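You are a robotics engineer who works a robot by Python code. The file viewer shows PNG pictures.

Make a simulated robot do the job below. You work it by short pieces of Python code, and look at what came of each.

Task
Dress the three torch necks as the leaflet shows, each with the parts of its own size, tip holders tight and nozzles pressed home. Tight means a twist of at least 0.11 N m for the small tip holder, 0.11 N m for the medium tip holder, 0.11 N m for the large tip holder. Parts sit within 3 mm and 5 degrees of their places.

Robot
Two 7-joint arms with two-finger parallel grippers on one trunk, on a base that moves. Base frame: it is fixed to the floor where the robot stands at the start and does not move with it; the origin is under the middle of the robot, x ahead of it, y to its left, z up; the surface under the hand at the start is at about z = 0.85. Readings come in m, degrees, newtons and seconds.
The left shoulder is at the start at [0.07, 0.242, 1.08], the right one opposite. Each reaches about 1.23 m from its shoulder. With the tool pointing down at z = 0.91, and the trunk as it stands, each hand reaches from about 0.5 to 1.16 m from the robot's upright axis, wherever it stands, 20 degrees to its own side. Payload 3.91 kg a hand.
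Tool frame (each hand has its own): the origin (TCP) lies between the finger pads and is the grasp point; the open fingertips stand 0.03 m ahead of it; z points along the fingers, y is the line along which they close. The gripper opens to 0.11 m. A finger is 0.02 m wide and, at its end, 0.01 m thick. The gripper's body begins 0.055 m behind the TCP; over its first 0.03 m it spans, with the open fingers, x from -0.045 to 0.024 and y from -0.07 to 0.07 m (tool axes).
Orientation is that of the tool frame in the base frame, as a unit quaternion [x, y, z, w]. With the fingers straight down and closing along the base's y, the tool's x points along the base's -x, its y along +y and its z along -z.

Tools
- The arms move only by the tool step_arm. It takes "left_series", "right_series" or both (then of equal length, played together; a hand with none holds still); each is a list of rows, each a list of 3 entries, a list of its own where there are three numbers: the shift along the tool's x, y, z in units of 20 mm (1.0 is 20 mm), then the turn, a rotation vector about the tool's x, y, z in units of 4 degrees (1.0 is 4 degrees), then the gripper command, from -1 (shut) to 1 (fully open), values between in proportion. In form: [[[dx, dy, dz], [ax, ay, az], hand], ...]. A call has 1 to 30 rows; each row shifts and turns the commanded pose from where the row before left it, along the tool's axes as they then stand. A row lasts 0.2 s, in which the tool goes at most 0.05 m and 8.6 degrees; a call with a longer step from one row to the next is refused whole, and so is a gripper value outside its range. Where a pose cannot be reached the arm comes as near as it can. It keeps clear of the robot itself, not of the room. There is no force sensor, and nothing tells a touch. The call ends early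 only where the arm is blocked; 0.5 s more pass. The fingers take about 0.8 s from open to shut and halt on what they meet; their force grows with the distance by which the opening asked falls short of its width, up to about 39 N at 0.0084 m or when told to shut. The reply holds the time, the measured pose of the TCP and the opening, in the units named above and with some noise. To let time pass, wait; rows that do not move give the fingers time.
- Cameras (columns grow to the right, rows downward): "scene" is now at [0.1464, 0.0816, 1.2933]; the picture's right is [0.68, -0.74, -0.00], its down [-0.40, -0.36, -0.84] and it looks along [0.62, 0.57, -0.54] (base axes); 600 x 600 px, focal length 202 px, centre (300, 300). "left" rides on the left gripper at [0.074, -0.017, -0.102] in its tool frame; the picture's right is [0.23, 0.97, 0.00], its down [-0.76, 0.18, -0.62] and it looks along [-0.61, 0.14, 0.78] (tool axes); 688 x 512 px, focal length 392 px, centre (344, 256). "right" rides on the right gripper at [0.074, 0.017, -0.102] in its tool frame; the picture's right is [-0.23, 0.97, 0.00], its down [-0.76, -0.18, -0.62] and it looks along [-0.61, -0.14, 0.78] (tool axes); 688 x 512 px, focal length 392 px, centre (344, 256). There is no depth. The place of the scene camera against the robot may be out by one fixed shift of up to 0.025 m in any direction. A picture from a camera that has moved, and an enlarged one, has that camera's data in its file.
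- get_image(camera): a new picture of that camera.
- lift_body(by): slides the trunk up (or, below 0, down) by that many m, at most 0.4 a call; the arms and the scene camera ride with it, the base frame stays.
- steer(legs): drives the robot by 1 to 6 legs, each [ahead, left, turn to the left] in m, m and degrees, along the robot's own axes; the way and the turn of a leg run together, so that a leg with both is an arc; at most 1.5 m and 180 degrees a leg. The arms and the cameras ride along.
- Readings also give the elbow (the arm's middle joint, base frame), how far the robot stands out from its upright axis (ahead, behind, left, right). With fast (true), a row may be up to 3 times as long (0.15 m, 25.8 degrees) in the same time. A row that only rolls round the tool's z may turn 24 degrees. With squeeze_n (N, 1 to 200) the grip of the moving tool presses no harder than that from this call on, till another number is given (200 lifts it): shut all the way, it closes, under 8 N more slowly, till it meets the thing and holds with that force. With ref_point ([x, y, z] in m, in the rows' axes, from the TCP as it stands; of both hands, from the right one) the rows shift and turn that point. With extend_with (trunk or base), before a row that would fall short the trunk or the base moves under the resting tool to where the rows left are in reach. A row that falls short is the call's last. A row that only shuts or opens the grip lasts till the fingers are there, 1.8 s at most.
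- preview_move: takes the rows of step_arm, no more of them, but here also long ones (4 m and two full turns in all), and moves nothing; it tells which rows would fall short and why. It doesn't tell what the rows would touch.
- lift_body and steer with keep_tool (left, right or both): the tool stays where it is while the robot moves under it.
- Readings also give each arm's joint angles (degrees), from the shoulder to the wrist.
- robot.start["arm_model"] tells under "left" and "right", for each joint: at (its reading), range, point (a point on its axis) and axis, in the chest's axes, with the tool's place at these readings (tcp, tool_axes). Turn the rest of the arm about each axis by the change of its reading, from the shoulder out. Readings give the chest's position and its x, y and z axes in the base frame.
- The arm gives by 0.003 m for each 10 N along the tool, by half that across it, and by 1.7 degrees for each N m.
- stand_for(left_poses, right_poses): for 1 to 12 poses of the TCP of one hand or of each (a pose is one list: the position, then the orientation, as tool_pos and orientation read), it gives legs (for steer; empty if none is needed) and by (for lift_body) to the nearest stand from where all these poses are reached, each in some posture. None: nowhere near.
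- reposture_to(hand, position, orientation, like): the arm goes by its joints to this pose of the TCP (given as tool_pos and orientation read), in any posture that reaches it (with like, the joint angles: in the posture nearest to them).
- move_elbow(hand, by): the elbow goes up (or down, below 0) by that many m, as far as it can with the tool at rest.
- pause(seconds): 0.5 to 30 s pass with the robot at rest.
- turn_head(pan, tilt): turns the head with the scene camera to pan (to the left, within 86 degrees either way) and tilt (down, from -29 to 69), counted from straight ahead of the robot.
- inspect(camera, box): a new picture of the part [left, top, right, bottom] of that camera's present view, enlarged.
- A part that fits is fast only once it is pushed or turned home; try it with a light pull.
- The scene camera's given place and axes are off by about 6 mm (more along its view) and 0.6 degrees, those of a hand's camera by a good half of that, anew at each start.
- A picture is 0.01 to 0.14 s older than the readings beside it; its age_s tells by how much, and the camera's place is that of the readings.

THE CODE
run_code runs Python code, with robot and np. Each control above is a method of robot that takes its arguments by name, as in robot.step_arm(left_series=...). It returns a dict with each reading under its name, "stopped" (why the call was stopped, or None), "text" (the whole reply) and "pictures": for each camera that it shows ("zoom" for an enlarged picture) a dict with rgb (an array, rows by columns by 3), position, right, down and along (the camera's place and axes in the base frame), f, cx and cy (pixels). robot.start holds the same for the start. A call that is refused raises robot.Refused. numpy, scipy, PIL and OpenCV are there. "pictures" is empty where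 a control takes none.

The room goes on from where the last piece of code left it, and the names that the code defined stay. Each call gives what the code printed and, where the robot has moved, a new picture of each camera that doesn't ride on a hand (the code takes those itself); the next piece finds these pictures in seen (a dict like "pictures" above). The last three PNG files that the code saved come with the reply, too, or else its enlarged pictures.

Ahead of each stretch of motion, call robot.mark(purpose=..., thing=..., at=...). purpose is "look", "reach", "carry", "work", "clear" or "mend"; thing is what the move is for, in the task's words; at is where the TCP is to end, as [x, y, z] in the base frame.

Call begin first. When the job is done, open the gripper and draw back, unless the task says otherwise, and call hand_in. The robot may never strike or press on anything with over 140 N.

Request:
begin()

```text
The code runs in /workdir/runs/start0.
clock: 0.0
left_tool_pos: [0.0799, 0.6484, 1.1846]
left_orientation: [0.001, 1.0, -0.001, 0.0]
left_gripper_width: 0.1101
left_joint angles: [119.4, 14.7, 53.6, 130.8, 51.1, 90.6, 25.0]
left_elbow: [0.5087, 0.4091, 1.3521]
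right_tool_pos: [0.6744, 0.1154, 1.2095]
right_orientation: [0.001, 1.0, -0.001, 0.001]
right_gripper_width: 0.1101
right_joint angles: [102.1, 14.1, -68.8, 94.2, -75.9, 112.5, -94.9]
right_elbow: [0.5888, -0.3401, 1.2046]
trunk travel left (down, up): [-0.525, 0.415]
robot x, y, heading: [-0.0028, 0.0027, -0.3]
stands out: [0.723, 0.27, 0.72, 0.422]
chest position: [0.0097, 0.004, 1.0789]
chest axes: [[1.0, 0.0, -0.0086], [0.0, 1.0, -0.0028], [0.0086, 0.0028, 1.0]]
head pan, tilt: [42.5, 32.2]
at 0 s; pictures: scene
```

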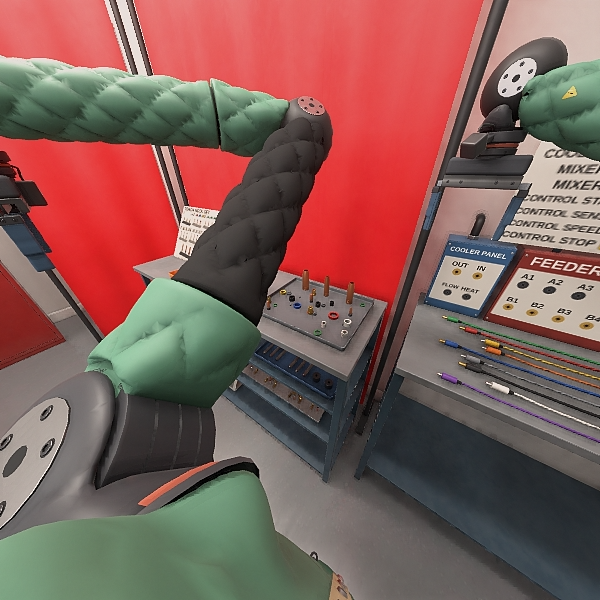

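```python
print(robot.start.keys())
print(robot.start["arm_model"])
print(robot.start["text"])
from PIL import Image
def save(p,name): Image.fromarray(np.asarray(p['rgb']).astype(np.uint8)).save(name)
r=robot.inspect(camera="scene",box=[250,240,400,390]); save(r['pictures']['zoom'],'a.png')
print(r['text'])
r=robot.get_image(camera="left"); save(r['pictures']['left'],'b.png')
r=robot.get_image(camera="right"); save(r['pictures']['right'],'c.png')
```

```text
dict_keys(['stopped', 'text', 'clock', 'left_tool_pos', 'left_orientation', 'left_gripper_width', 'left_joint angles', 'left_elbow', 'right_tool_pos', 'right_orientation', 'right_gripper_width', 'right_joint angles', 'right_elbow', 'trunk travel left (down, up)', 'robot x, y, heading', 'stands out', 'chest position', 'chest axes', 'head pan, tilt', 'pictures', 'arm_model'])
{'left': {'at': [119.42, 14.71, 53.62, 130.81, 51.09, 90.62, 25.04], 'range': [[-66.0, 170.0], [-23.0, 147.0], [-147.0, 147.0], [2.0, 144.0], [-164.0, 164.0], [-115.0, 115.0], [-172.0, 172.0]], 'point': [[0.0607, 0.1529, 0.0017], [0.0607, 0.2395, 0.0019], [0.1967, 0.2805, 0.0803], [0.4965, 0.405, 0.2785], [0.3639, 0.4986, 0.3018], [0.0563, 0.6423, 0.3011], [0.0572, 0.6425, 0.2461]], 'axis': [[0.0, -1.0, -0.0028], [-0.4986, -0.0024, 0.8668], [-0.8384, -0.2527, -0.483], [-0.2708, -0.5759, 0.7714], [0.906, -0.4233, 0.0021], [-0.4232, -0.906, -0.0107], [-0.0162, -0.0042, 0.9999]], 'slides': [False, False, False, False, False, False, False], 'tcp': [0.0594, 0.6431, 0.1111], 'tool_axes': [[-0.9999, 0.0, -0.0162], [0.0, 1.0, 0.0042], [0.0162, 0.0042, -0.9999]]}, 'right': {'at': [102.15, 14.1, -68.83, 94.18, -75.87, 112.52, -94.88], 'range': [[-66.0, 170.0], [-23.0, 147.0], [-147.0, 147.0], [2.0, 144.0], [-164.0, 164.0], [-115.0, 115.0], [-172.0, 172.0]],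 'point': [[0.0607, -0.1589, 0.0008], [0.0607, -0.2455, 0.0006], [0.2142, -0.2851, 0.0349], [0.5778, -0.344, 0.13], [0.6249, -0.2038, 0.201], [0.6497, 0.108, 0.3327], [0.6506, 0.1082, 0.2777]], 'axis': [[0.0, -1.0, -0.0028], [0.2188, 0.0027, -0.9758], [0.9464, -0.2441, 0.2116], [-0.2899, -0.3528, 0.8897], [0.0731, 0.9187, 0.3882], [-0.9962, 0.0861, -0.0161], [0.0165, 0.0042, -0.9999]], 'slides': [False, False, False, False, False, False, False], 'tcp': [0.6529, 0.1088, 0.1428], 'tool_axes': [[-0.9999, 0.001, -0.0165], [0.001, 1.0, 0.0042], [0.0165, 0.0042, -0.9999]]}}
clock: 0.0
left_tool_pos: [0.0799, 0.6484, 1.1846]
left_orientation: [0.001, 1.0, -0.001, 0.0]
left_gripper_width: 0.1101
left_joint angles: [119.4, 14.7, 53.6, 130.8, 51.1, 90.6, 25.0]
left_elbow: [0.5087, 0.4091, 1.3521]
right_tool_pos: [0.6744, 0.1154, 1.2095]
right_orientation: [0.001, 1.0, -0.001, 0.001]
right_gripper_width: 0.1101
right_joint angles: [102.1, 14.1, -68.8, 94.2, -75.9, 112.5, -94.9]
right_elbow: [0.5888, -0.3401, 1.2046]
trunk travel left (down, up): [-0.525, 0.415]
robot x, y, heading: [-0.0028, 0.0027, -0.3]
stands out: [0.723, 0.27, 0.72, 0.422]
chest position: [0.0097, 0.004, 1.0789]
chest axes: [[1.0, 0.0, -0.0086], [0.0, 1.0, -0.0028], [0.0086, 0.0028, 1.0]]
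head pan, tilt: [42.5, 32.2]
4.00 times; it has an f, cx and cy of its own
at 0 s; pictures: a.png, b.png, c.png
```

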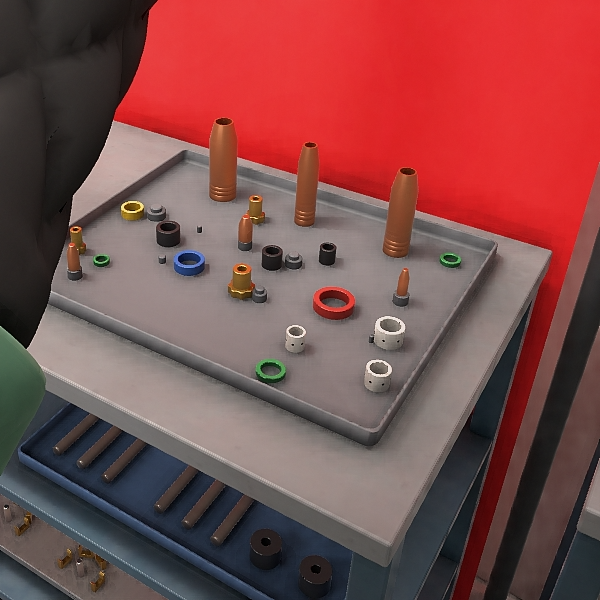

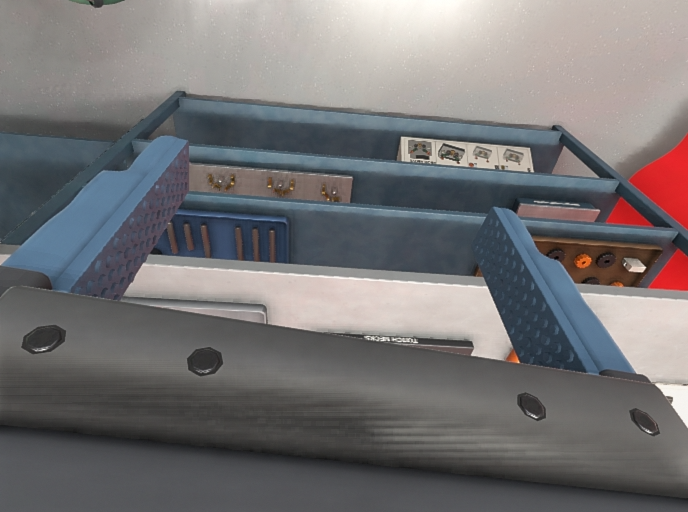

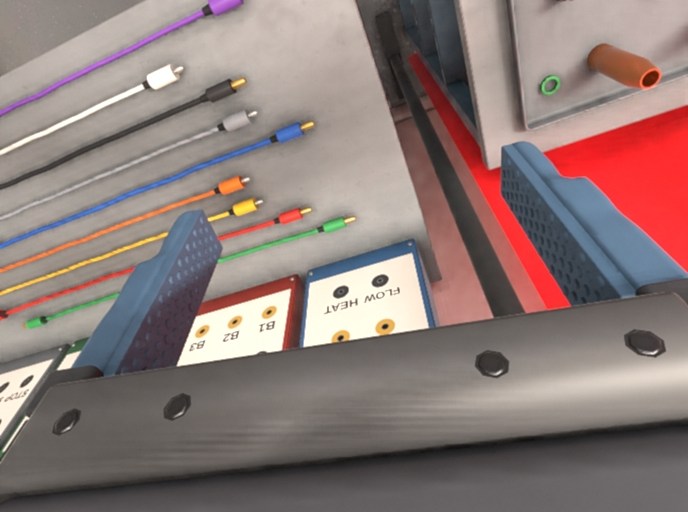

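```python
r=robot.inspect(camera="scene",box=[120,190,240,310]); save(r['pictures']['zoom'],'a.png')
p=robot.start['pictures']['scene']
for k in p:
    if k!='rgb': print(k,p[k])
r=robot.inspect(camera="scene",box=[150,200,450,500]); save(r['pictures']['zoom'],'b.png')
```

```text
position [0.1464 0.0816 1.2933]
right [ 0.6752 -0.7377 -0.0038]
down [-0.4008 -0.3626 -0.8414]
along [ 0.6193  0.5696 -0.5405]
f 201.9
cx 300.0
cy 300.0
age_s 0.106
at 0 s; pictures: a.png, b.png
```

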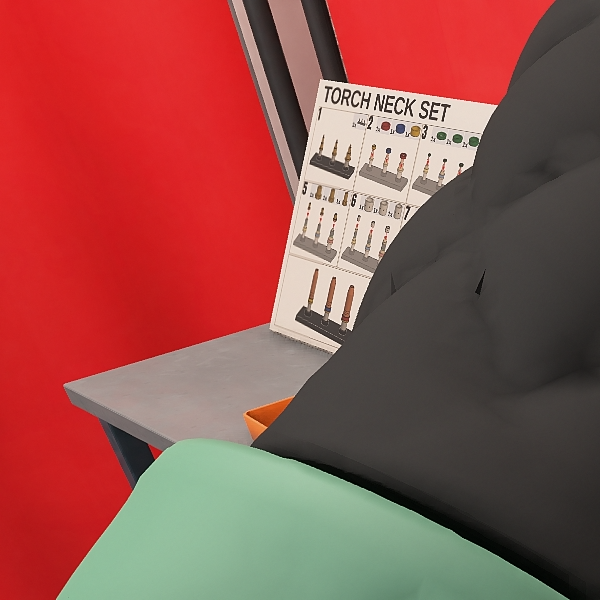

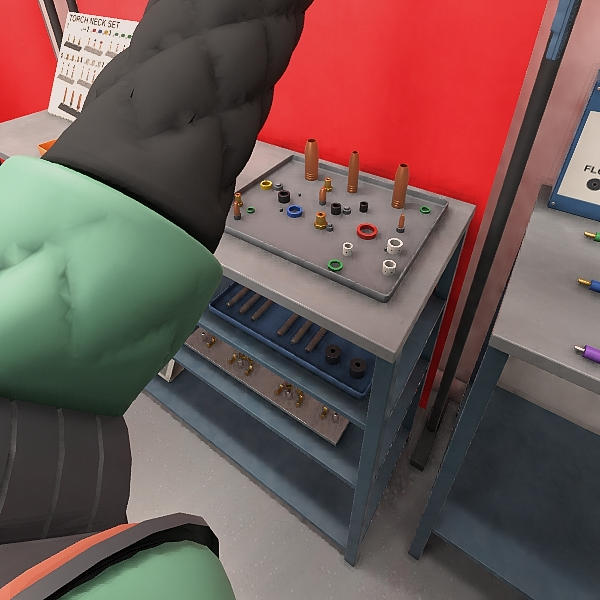

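```python
def ray(p,u,v):
    d=np.array(p['along'])+np.array(p['right'])*(u-p['cx'])/p['f']+np.array(p['down'])*(v-p['cy'])/p['f']
    return np.array(p['position']),d/np.linalg.norm(d)
def onz(p,u,v,z):
    o,d=ray(p,u,v); return o+d*(z-o[2])/d[2]
def proj(p,X):
    v=np.array(X)-np.array(p['position']); a=v@np.array(p['along'])
    return np.array([p['cx']+p['f']*(v@np.array(p['right']))/a,p['cy']+p['f']*(v@np.array(p['down']))/a])
np.set_printoptions(precision=4,suppress=True,linewidth=150)
p=robot.start['pictures']['scene']
for n,(u,v) in dict(fr=(250+392/4,240+545/4),br=(250+551/4,240+251/4),fl=(120+64/5,190+385/5),leaf=(120+270/5,190+330/5),trayfr=(250+372/4,240+440/4),traybr=(250+497/4,240+245/4),traybl=(250+185/4,240+152/4),bench2=(395,370)).items():
    print(n,onz(p,u,v,0.85))
print('leg', onz(p,150+350/2,200+565/2,0), onz(p,150+413/2,200+557/2,0))
pr=robot.get_image(camera="right")['pictures']['right']
print(onz(pr,488,167,.85),onz(pr,527,128,.85))
pl=robot.get_image(camera="left")['pictures']['left']
print(onz(pl,150,263,.85),onz(pl,600,290,.85),onz(pl,470,343,.87),onz(pl,340,333,.87),onz(pl,268,305,.86))
```

```text
fr [0.4707 0.2143 0.85  ]
br [0.8729 0.277  0.85  ]
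fl [0.2857 1.4562 0.85  ]
leaf [0.5029 1.4674 0.85  ]
trayfr [0.5389 0.2724 0.85  ]
traybr [0.8474 0.3215 0.85  ]
traybl [0.7889 0.6969 0.85  ]
bench2 [0.5706 0.133  0.85  ]
leg [0.4849 0.2311 0.    ] [0.6031 0.1244 0.    ]
[0.8576 0.2603 0.85  ] [0.8165 0.306  0.85  ]
[0.4235 0.4414 0.85  ] [0.3222 1.1096 0.85  ] [0.463  0.9535 0.87  ] [0.4876 0.7384 0.87  ] [0.4604 0.6177 0.86  ]
at 0 s; pictures: none, as the robot has not moved
```

```python
for uv in [(65,340),(0,372),(50,322),(75,312),(0,420),(100,345)]:
    print(uv,onz(p,*uv,0))
for uv in [(688,150),(560,128),(180,95),(0,0),(688,0),(600,190)]:
    print(uv,onz(pl,*uv,0))
from scipy.spatial.transform import Rotation as Rot
def qdown(yaw):
    return (Rot.from_euler('z',yaw,degrees=True)*Rot.from_quat([0,1,0,0])).as_quat().tolist()
print(robot.stand_for(right_poses=[[0.55,0.3,0.9]+qdown(8.5),[0.82,0.35,0.9]+qdown(8.5),[0.55,0.95,1.0]+qdown(8.5)])['text'])
help(robot)
```

```text
(65, 340) [-0.3063  2.5778  0.    ]
(0, 372) [-0.6698  2.4616  0.    ]
(50, 322) [-0.3904  3.0569  0.    ]
(75, 312) [-0.1999  3.1041  0.    ]
(0, 420) [-0.6311  1.8938  0.    ]
(100, 345) [-0.1016  2.2593  0.    ]
(688, 150) [0.2781 1.9173 0.    ]
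(560, 128) [0.3099 1.4431 0.    ]
(180, 95) [0.4894 0.2121 0.    ]
(0, 0) [ 0.3416 -0.2658  0.    ]
(688, 0) [-0.092   1.5858  0.    ]
(600, 190) [0.4847 1.7184 0.    ]
legs: [[0.075, 0.45, 0.0]]
by: 0.0
Help on Robot in module __main__ object:

class Robot(builtins.object)
 |  Methods defined here:
 |
 |  __getattr__(self, name)
 |
 |  __init__(self)
 |      Initialize self.  See help(type(self)) for accurate signature.
 |
 |  ----------------------------------------------------------------------
 |  Data descriptors defined here:
 |
 |  __dict__
 |      dictionary for instance variables
 |
 |  __weakref__
 |      list of weak references to the object
 |
 |  ----------------------------------------------------------------------
 |  Data and other attributes defined here:
 |
 |  Refused = <class '__main__.Refused'>
at 0 s; pictures: scene
```

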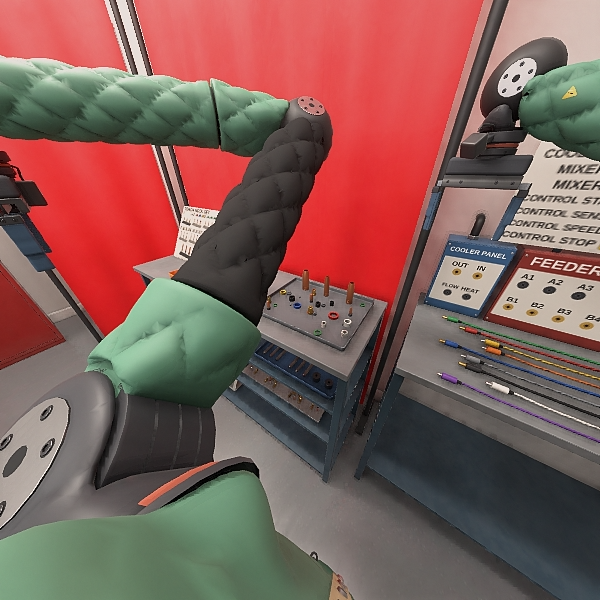

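```python
robot.mark(purpose="reach",thing="torch necks and parts tray",at=[0.55,0.865,1.21])
r=robot.steer(legs=[[-0.05,0.655,8.8]])
print(r['text'])
r=robot.turn_head(pan=0,tilt=32)
print(r['text'])
```

```text
clock: 4.5
left_tool_pos: [-0.1242, 1.296, 1.1853]
left_orientation: [-0.078, 0.997, -0.001, -0.001]
left_gripper_width: 0.1101
left_joint angles: [119.4, 14.6, 53.6, 130.9, 51.0, 90.6, 25.0]
left_elbow: [0.3348, 1.1277, 1.3534]
right_tool_pos: [0.5461, 0.8625, 1.2089]
right_orientation: [-0.078, 0.997, -0.001, -0.001]
right_gripper_width: 0.1101
right_joint angles: [102.1, 14.2, -68.8, 94.2, -75.8, 112.6, -94.9]
right_elbow: [0.5327, 0.3969, 1.2031]
trunk travel left (down, up): [-0.525, 0.415]
robot x, y, heading: [-0.1012, 0.6463, 8.8]
stands out: [0.723, 0.27, 0.718, 0.423]
chest position: [-0.093, 0.648, 1.079]
chest axes: [[0.9876, 0.1568, -0.0085], [-0.1568, 0.9876, -0.0023], [0.0081, 0.0036, 1.0]]
head pan, tilt: [42.5, 32.2]
clock: 6.0
left_tool_pos: [-0.1243, 1.2979, 1.1842]
left_orientation: [-0.078, 0.997, -0.001, -0.001]
left_gripper_width: 0.1101
left_joint angles: [119.4, 14.7, 53.7, 130.8, 51.1, 90.6, 25.0]
left_elbow: [0.3348, 1.1277, 1.3534]
right_tool_pos: [0.5461, 0.8632, 1.2094]
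right_orientation: [-0.078, 0.997, -0.001, -0.001]
right_gripper_width: 0.1101
right_joint angles: [102.2, 14.1, -68.8, 94.2, -75.8, 112.6, -94.9]
right_elbow: [0.5317, 0.4011, 1.2021]
trunk travel left (down, up): [-0.525, 0.415]
robot x, y, heading: [-0.1011, 0.646, 8.8]
stands out: [0.723, 0.27, 0.72, 0.422]
chest position: [-0.0929, 0.6482, 1.079]
chest axes: [[0.9877, 0.1564, -0.0086], [-0.1564, 0.9877, -0.0028], [0.0081, 0.0041, 1.0]]
head pan, tilt: [-0.1, 32.1]
at 6 s; pictures: scene
```

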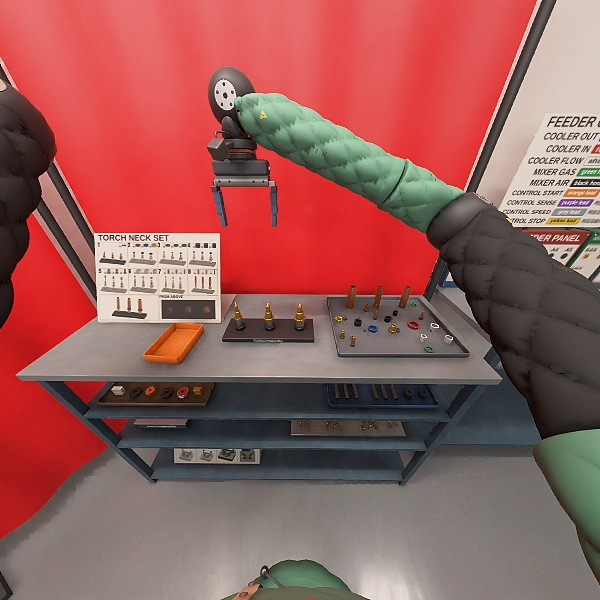

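```python
def zoom(cam,box,name=None,scale=1):
    z=robot.inspect(camera=cam,box=[int(b) for b in box])['pictures']['zoom']
    if name:
        im=Image.fromarray(np.asarray(z['rgb']).astype(np.uint8))
        if scale!=1: im=im.resize((int(im.width*scale),int(im.height*scale)),Image.LANCZOS)
        im.save(name)
    return z
zl=zoom("scene",[90,225,190,325],'a.png',2)
zl2=zoom("scene",[130,225,230,325],'b.png',2)
zn=zoom("scene",[218,265,318,365],'c.png',2)
print(zl['rgb'].shape, zl['f'])
```

```text
(600, 600, 3) 1211.4
at 6 s; pictures: a.png, b.png, c.png
```

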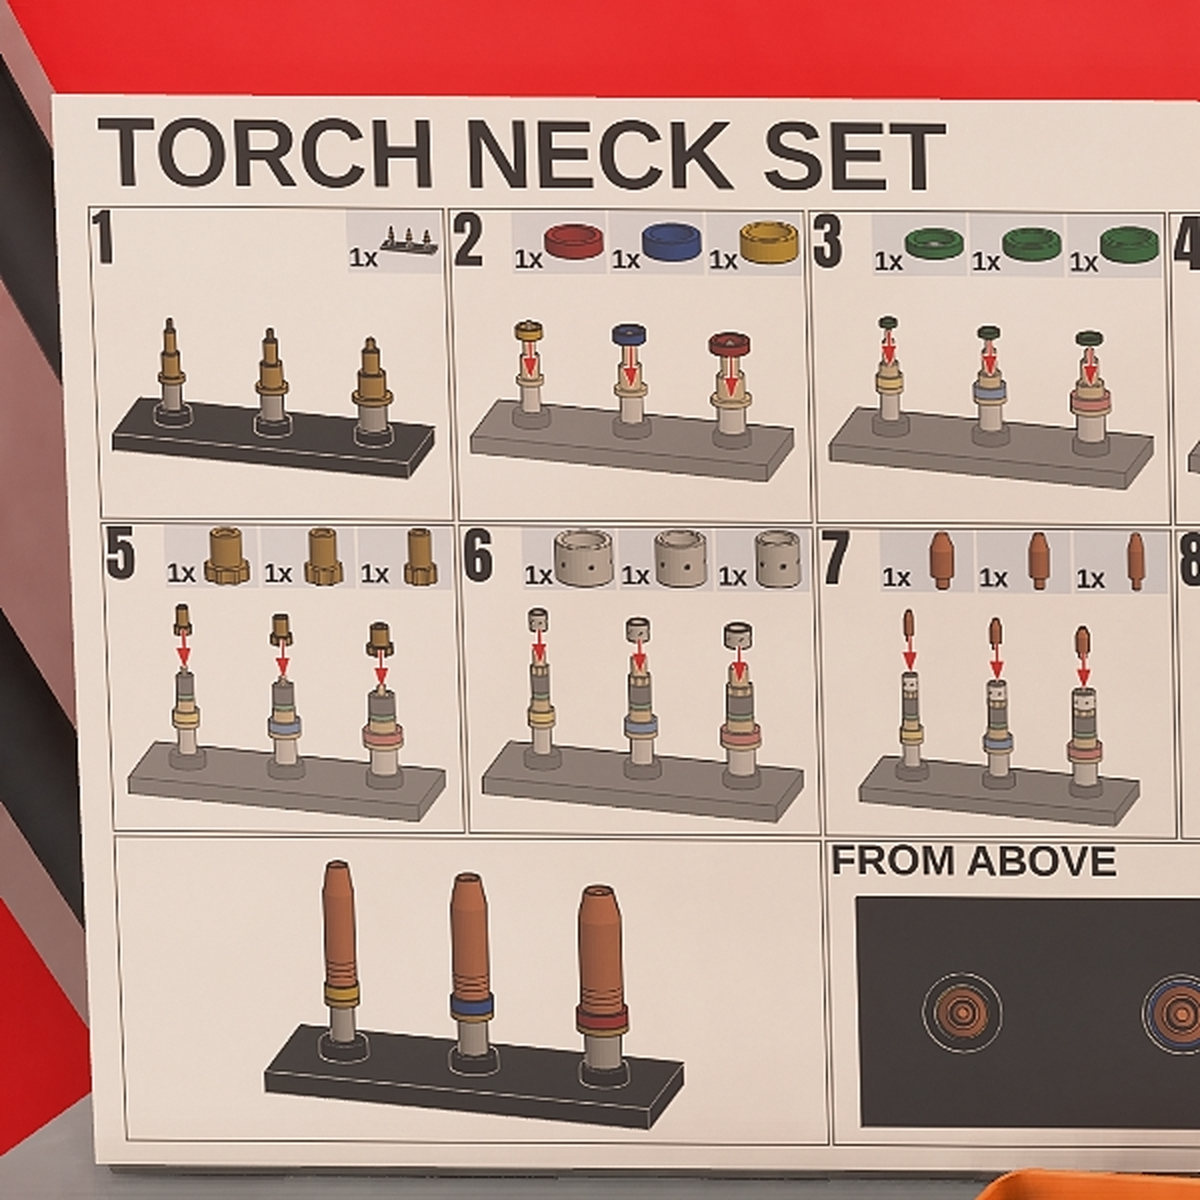

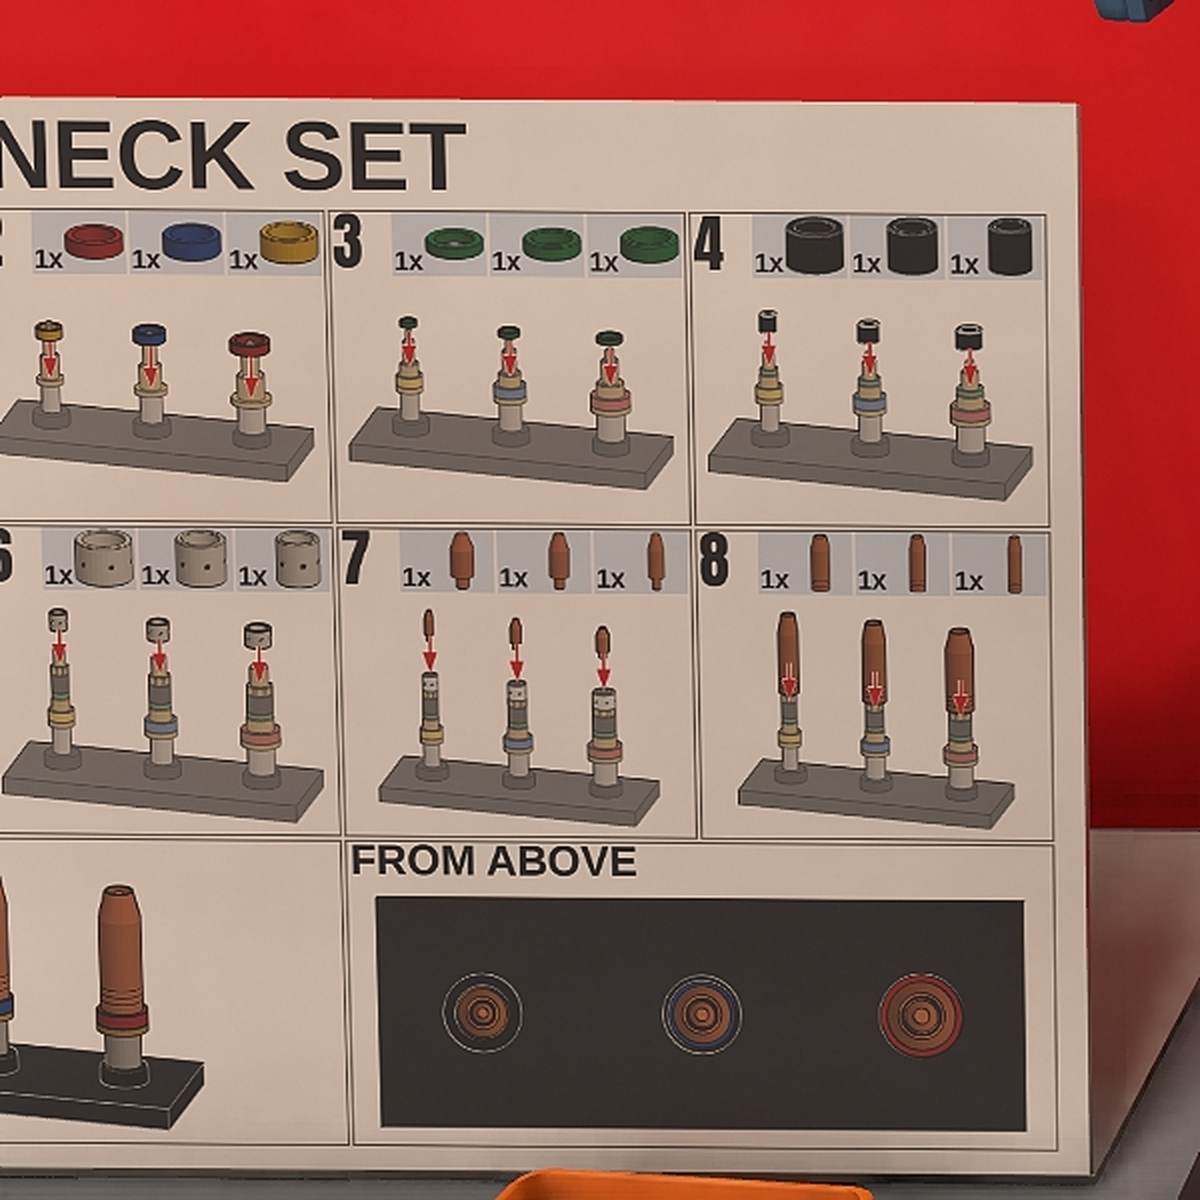

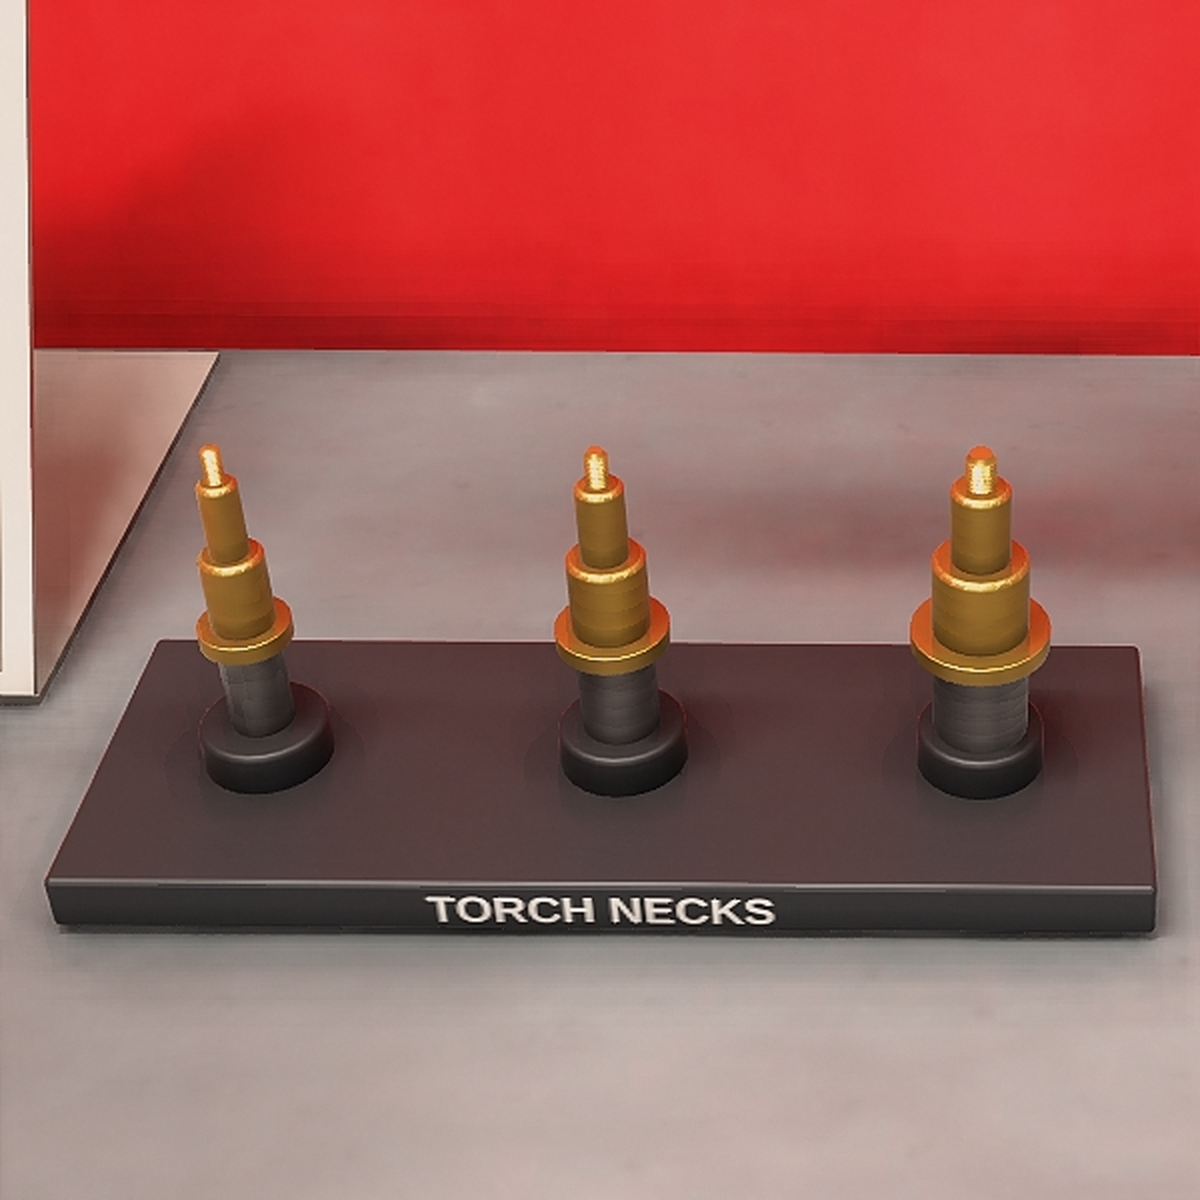

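```python
zt1=zoom("scene",[320,272,420,372],'a.png',2)
zt2=zoom("scene",[375,272,475,372],'b.png',2)
r=robot.get_image(camera="right"); pr0=r['pictures']['right']; save(pr0,'c.png')
print({k:v for k,v in zt1.items() if k!='rgb'})
print({k:v for k,v in pr0.items() if k!='rgb'})
```

```text
{'position': array([0.073 , 0.6751, 1.2937]), 'right': array([ 0.1553, -0.9879,  0.0028]), 'down': array([-0.5312, -0.0859, -0.8429]), 'along': array([ 0.8329,  0.1294, -0.538 ]), 'f': 1211.4, 'cx': -120.0, 'cy': 168.0, 'age_s': 0.102}
{'position': array([0.4706, 0.8687, 1.312 ]), 'right': array([ 0.0744,  0.9972, -0.002 ]), 'down': array([ 0.7811, -0.0571,  0.6217]), 'along': array([ 0.6199, -0.0477, -0.7832]), 'f': 391.6, 'cx': 344.0, 'cy': 256.0, 'age_s': 0.107}
at 6 s; pictures: a.png, b.png, c.png
```

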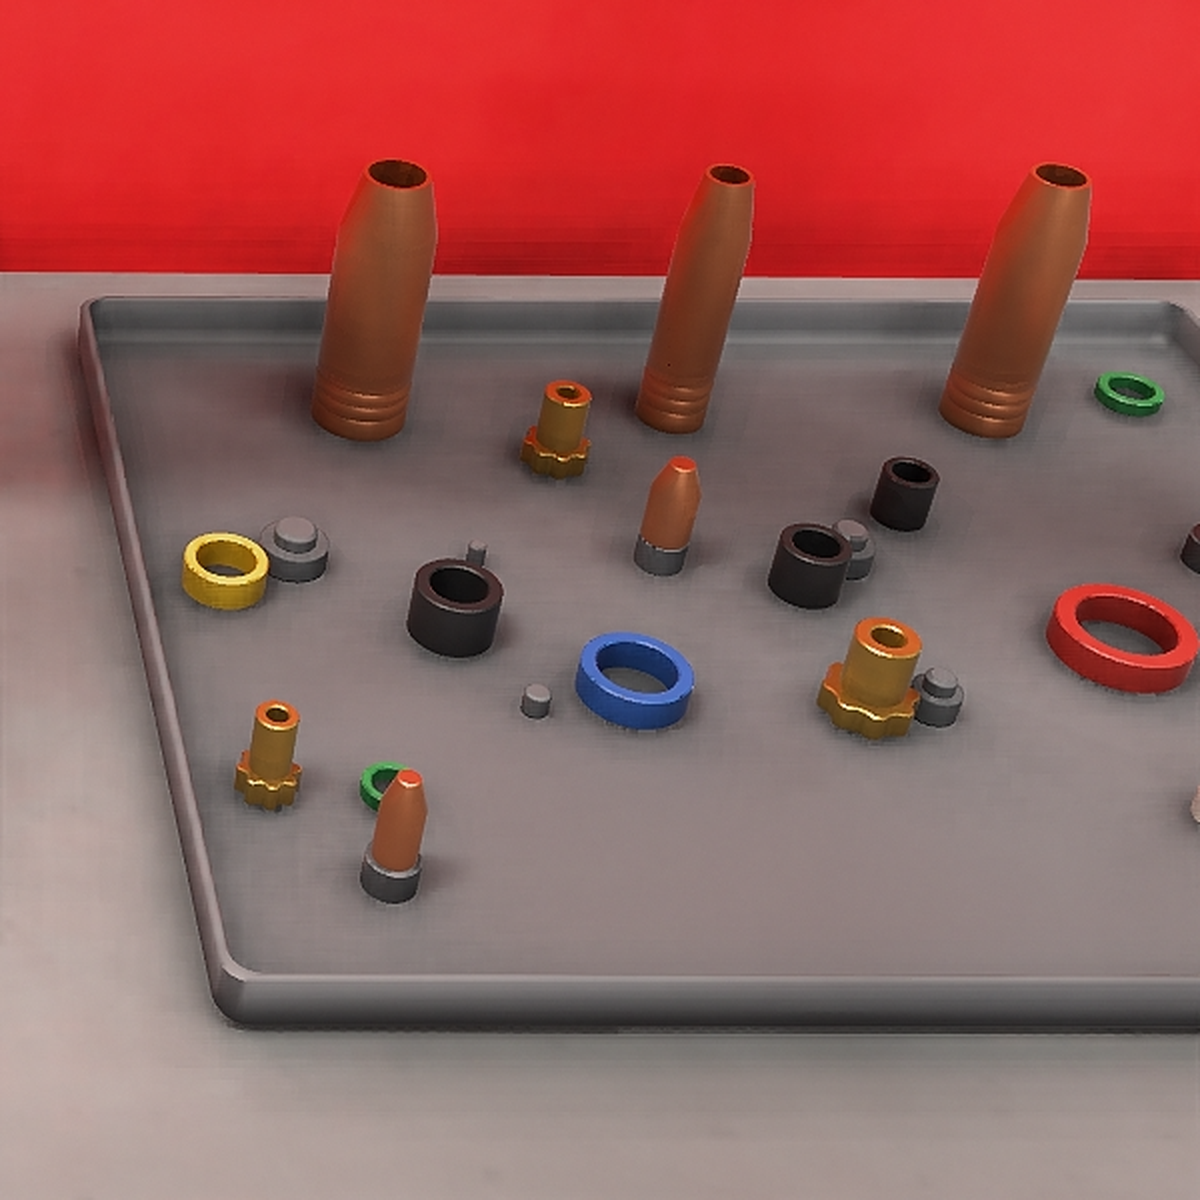

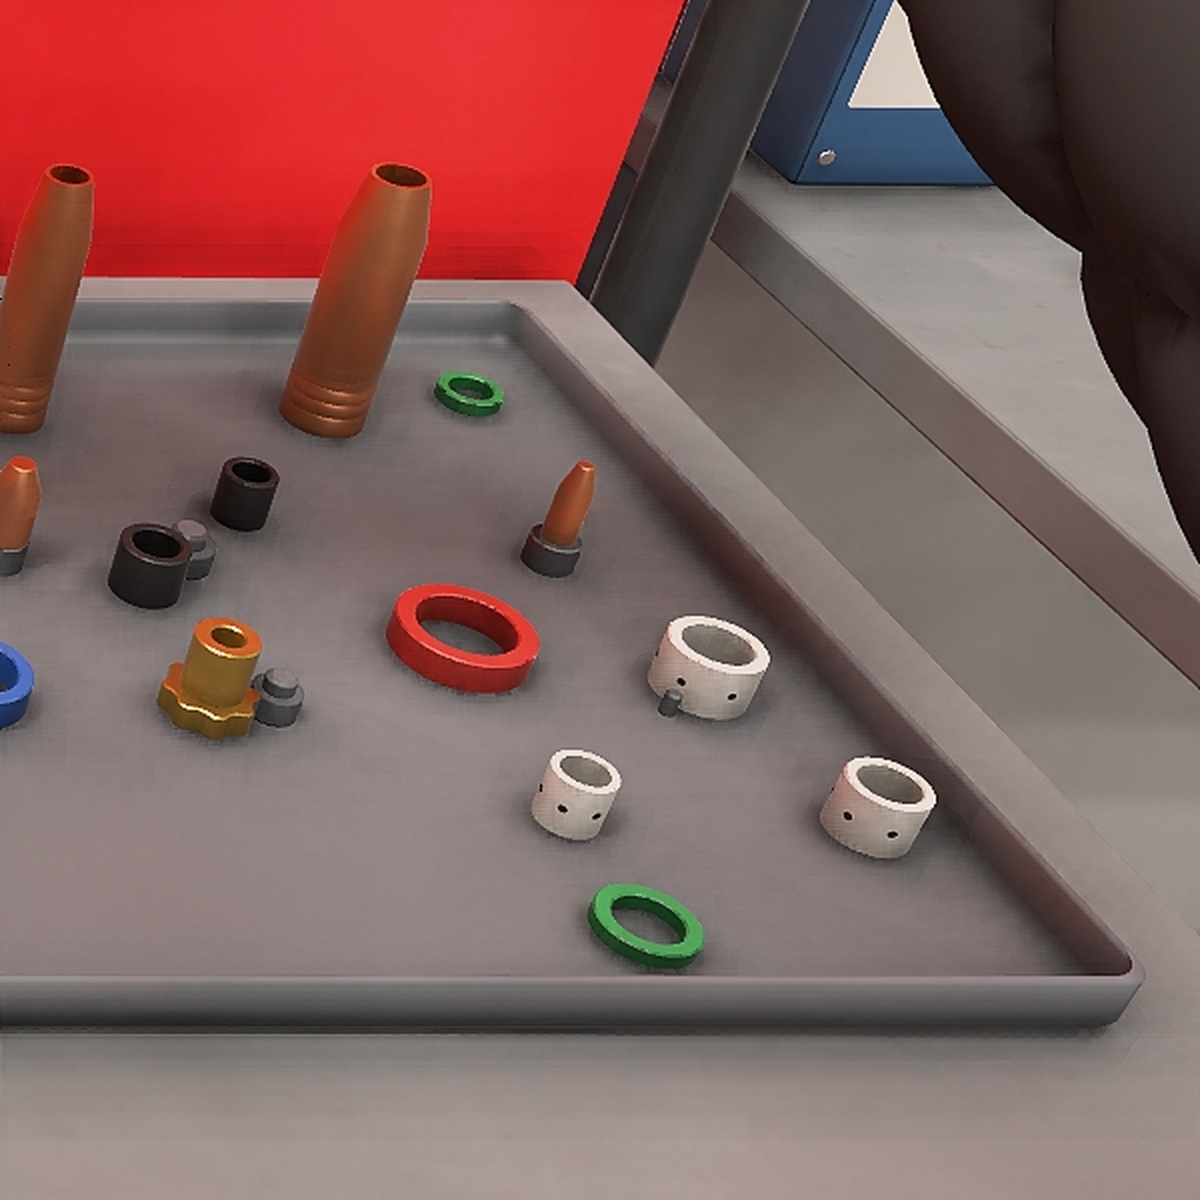

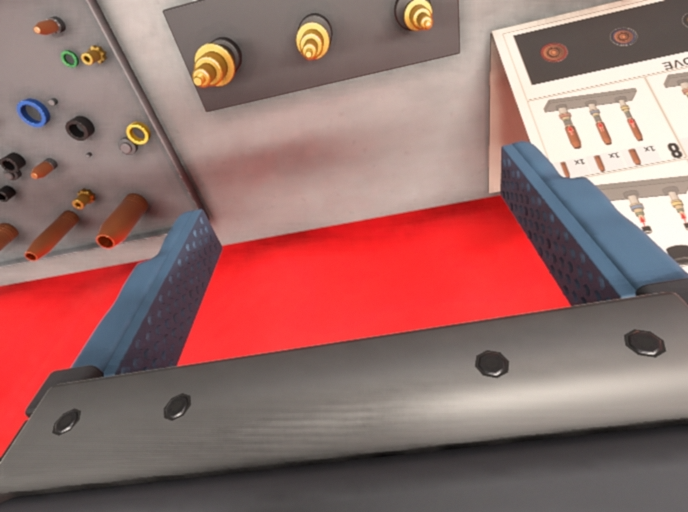

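```python
zr1=zoom("right",[180,0,295,86],'a.png',1.6)
zr2=zoom("right",[270,0,385,86])
zr3=zoom("right",[350,0,465,86])
zr4=zoom("right",[0,0,172,128],'b.png',1.6)
zr5=zoom("right",[0,110,200,260],'c.png',1.6)
print(zr1['rgb'].shape,zr1['f'],zr1['cx'],zr1['cy'])
```

```text
(512, 688, 3) 2331.3 978.0 1524.1
at 6 s; pictures: a.png, b.png, c.png
```

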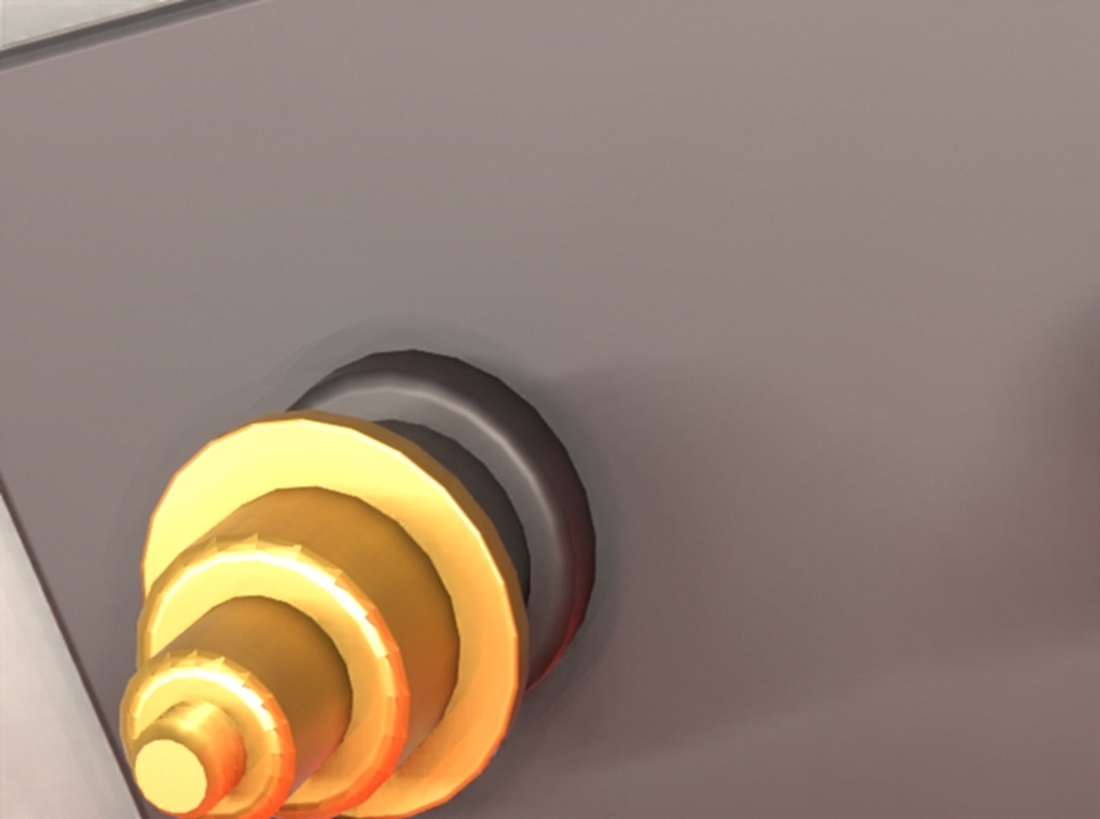

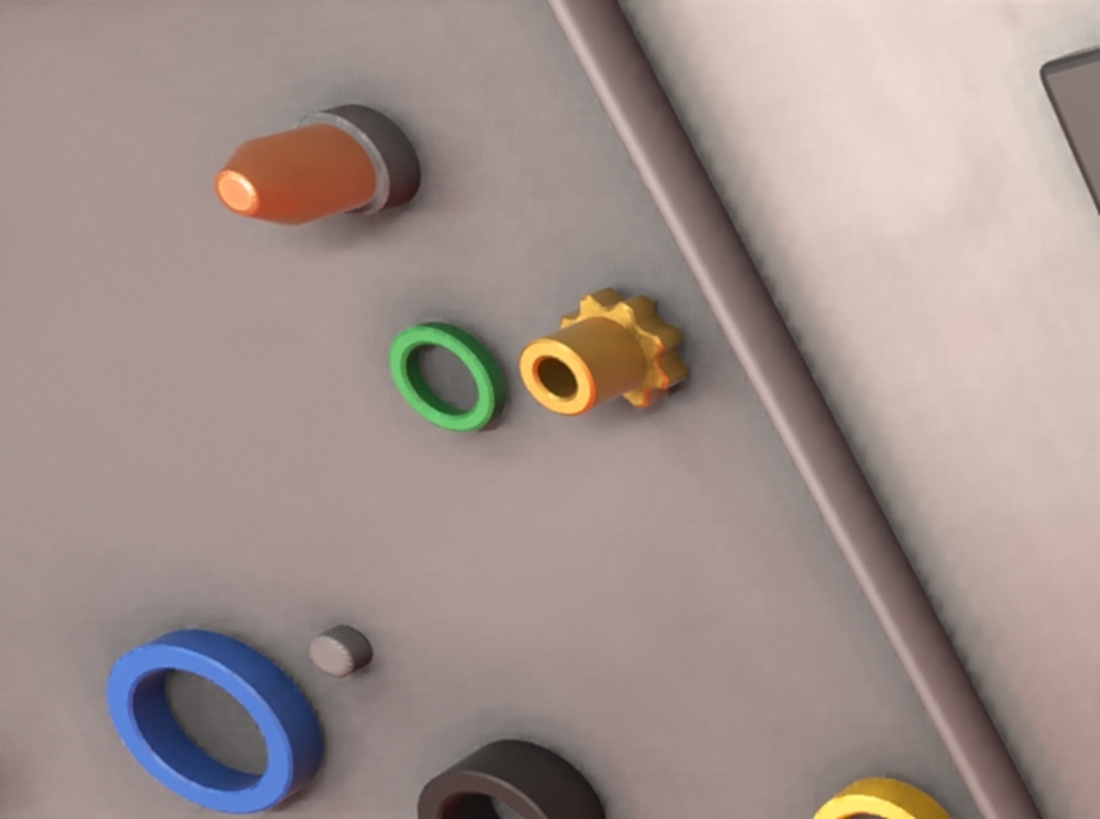

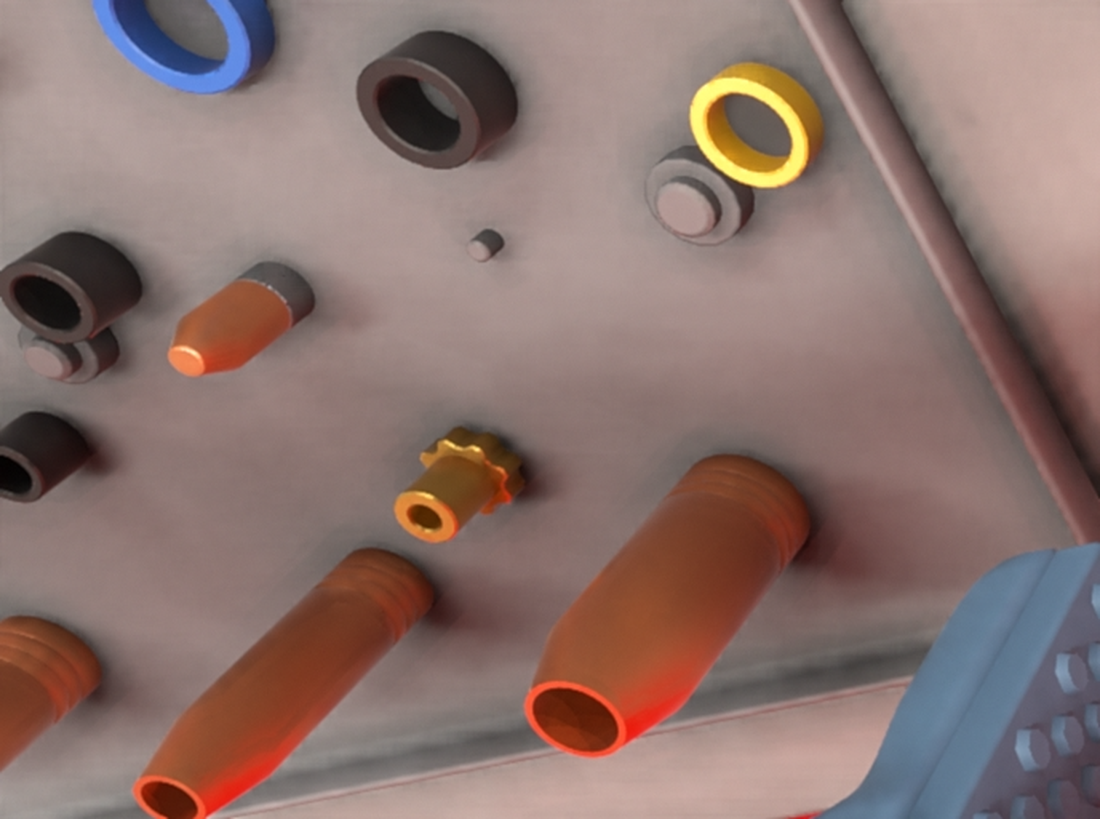

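```python
z=zoom("right",[500,20,688,200]); Image.fromarray(z['rgb']).rotate(180).resize((z['rgb'].shape[1]*2,z['rgb'].shape[0]*2),Image.LANCZOS).save('a.png')
im=Image.fromarray(zl['rgb']).crop((50,255,420,420)); im.resize((im.width*4,im.height*4),Image.LANCZOS).save('b.png')
im=Image.fromarray(zl2['rgb']).crop((160,100,530,420)); im.resize((im.width*4,im.height*4),Image.LANCZOS).save('c.png')
```

```text
at 6 s; pictures: a.png, b.png, c.png
```

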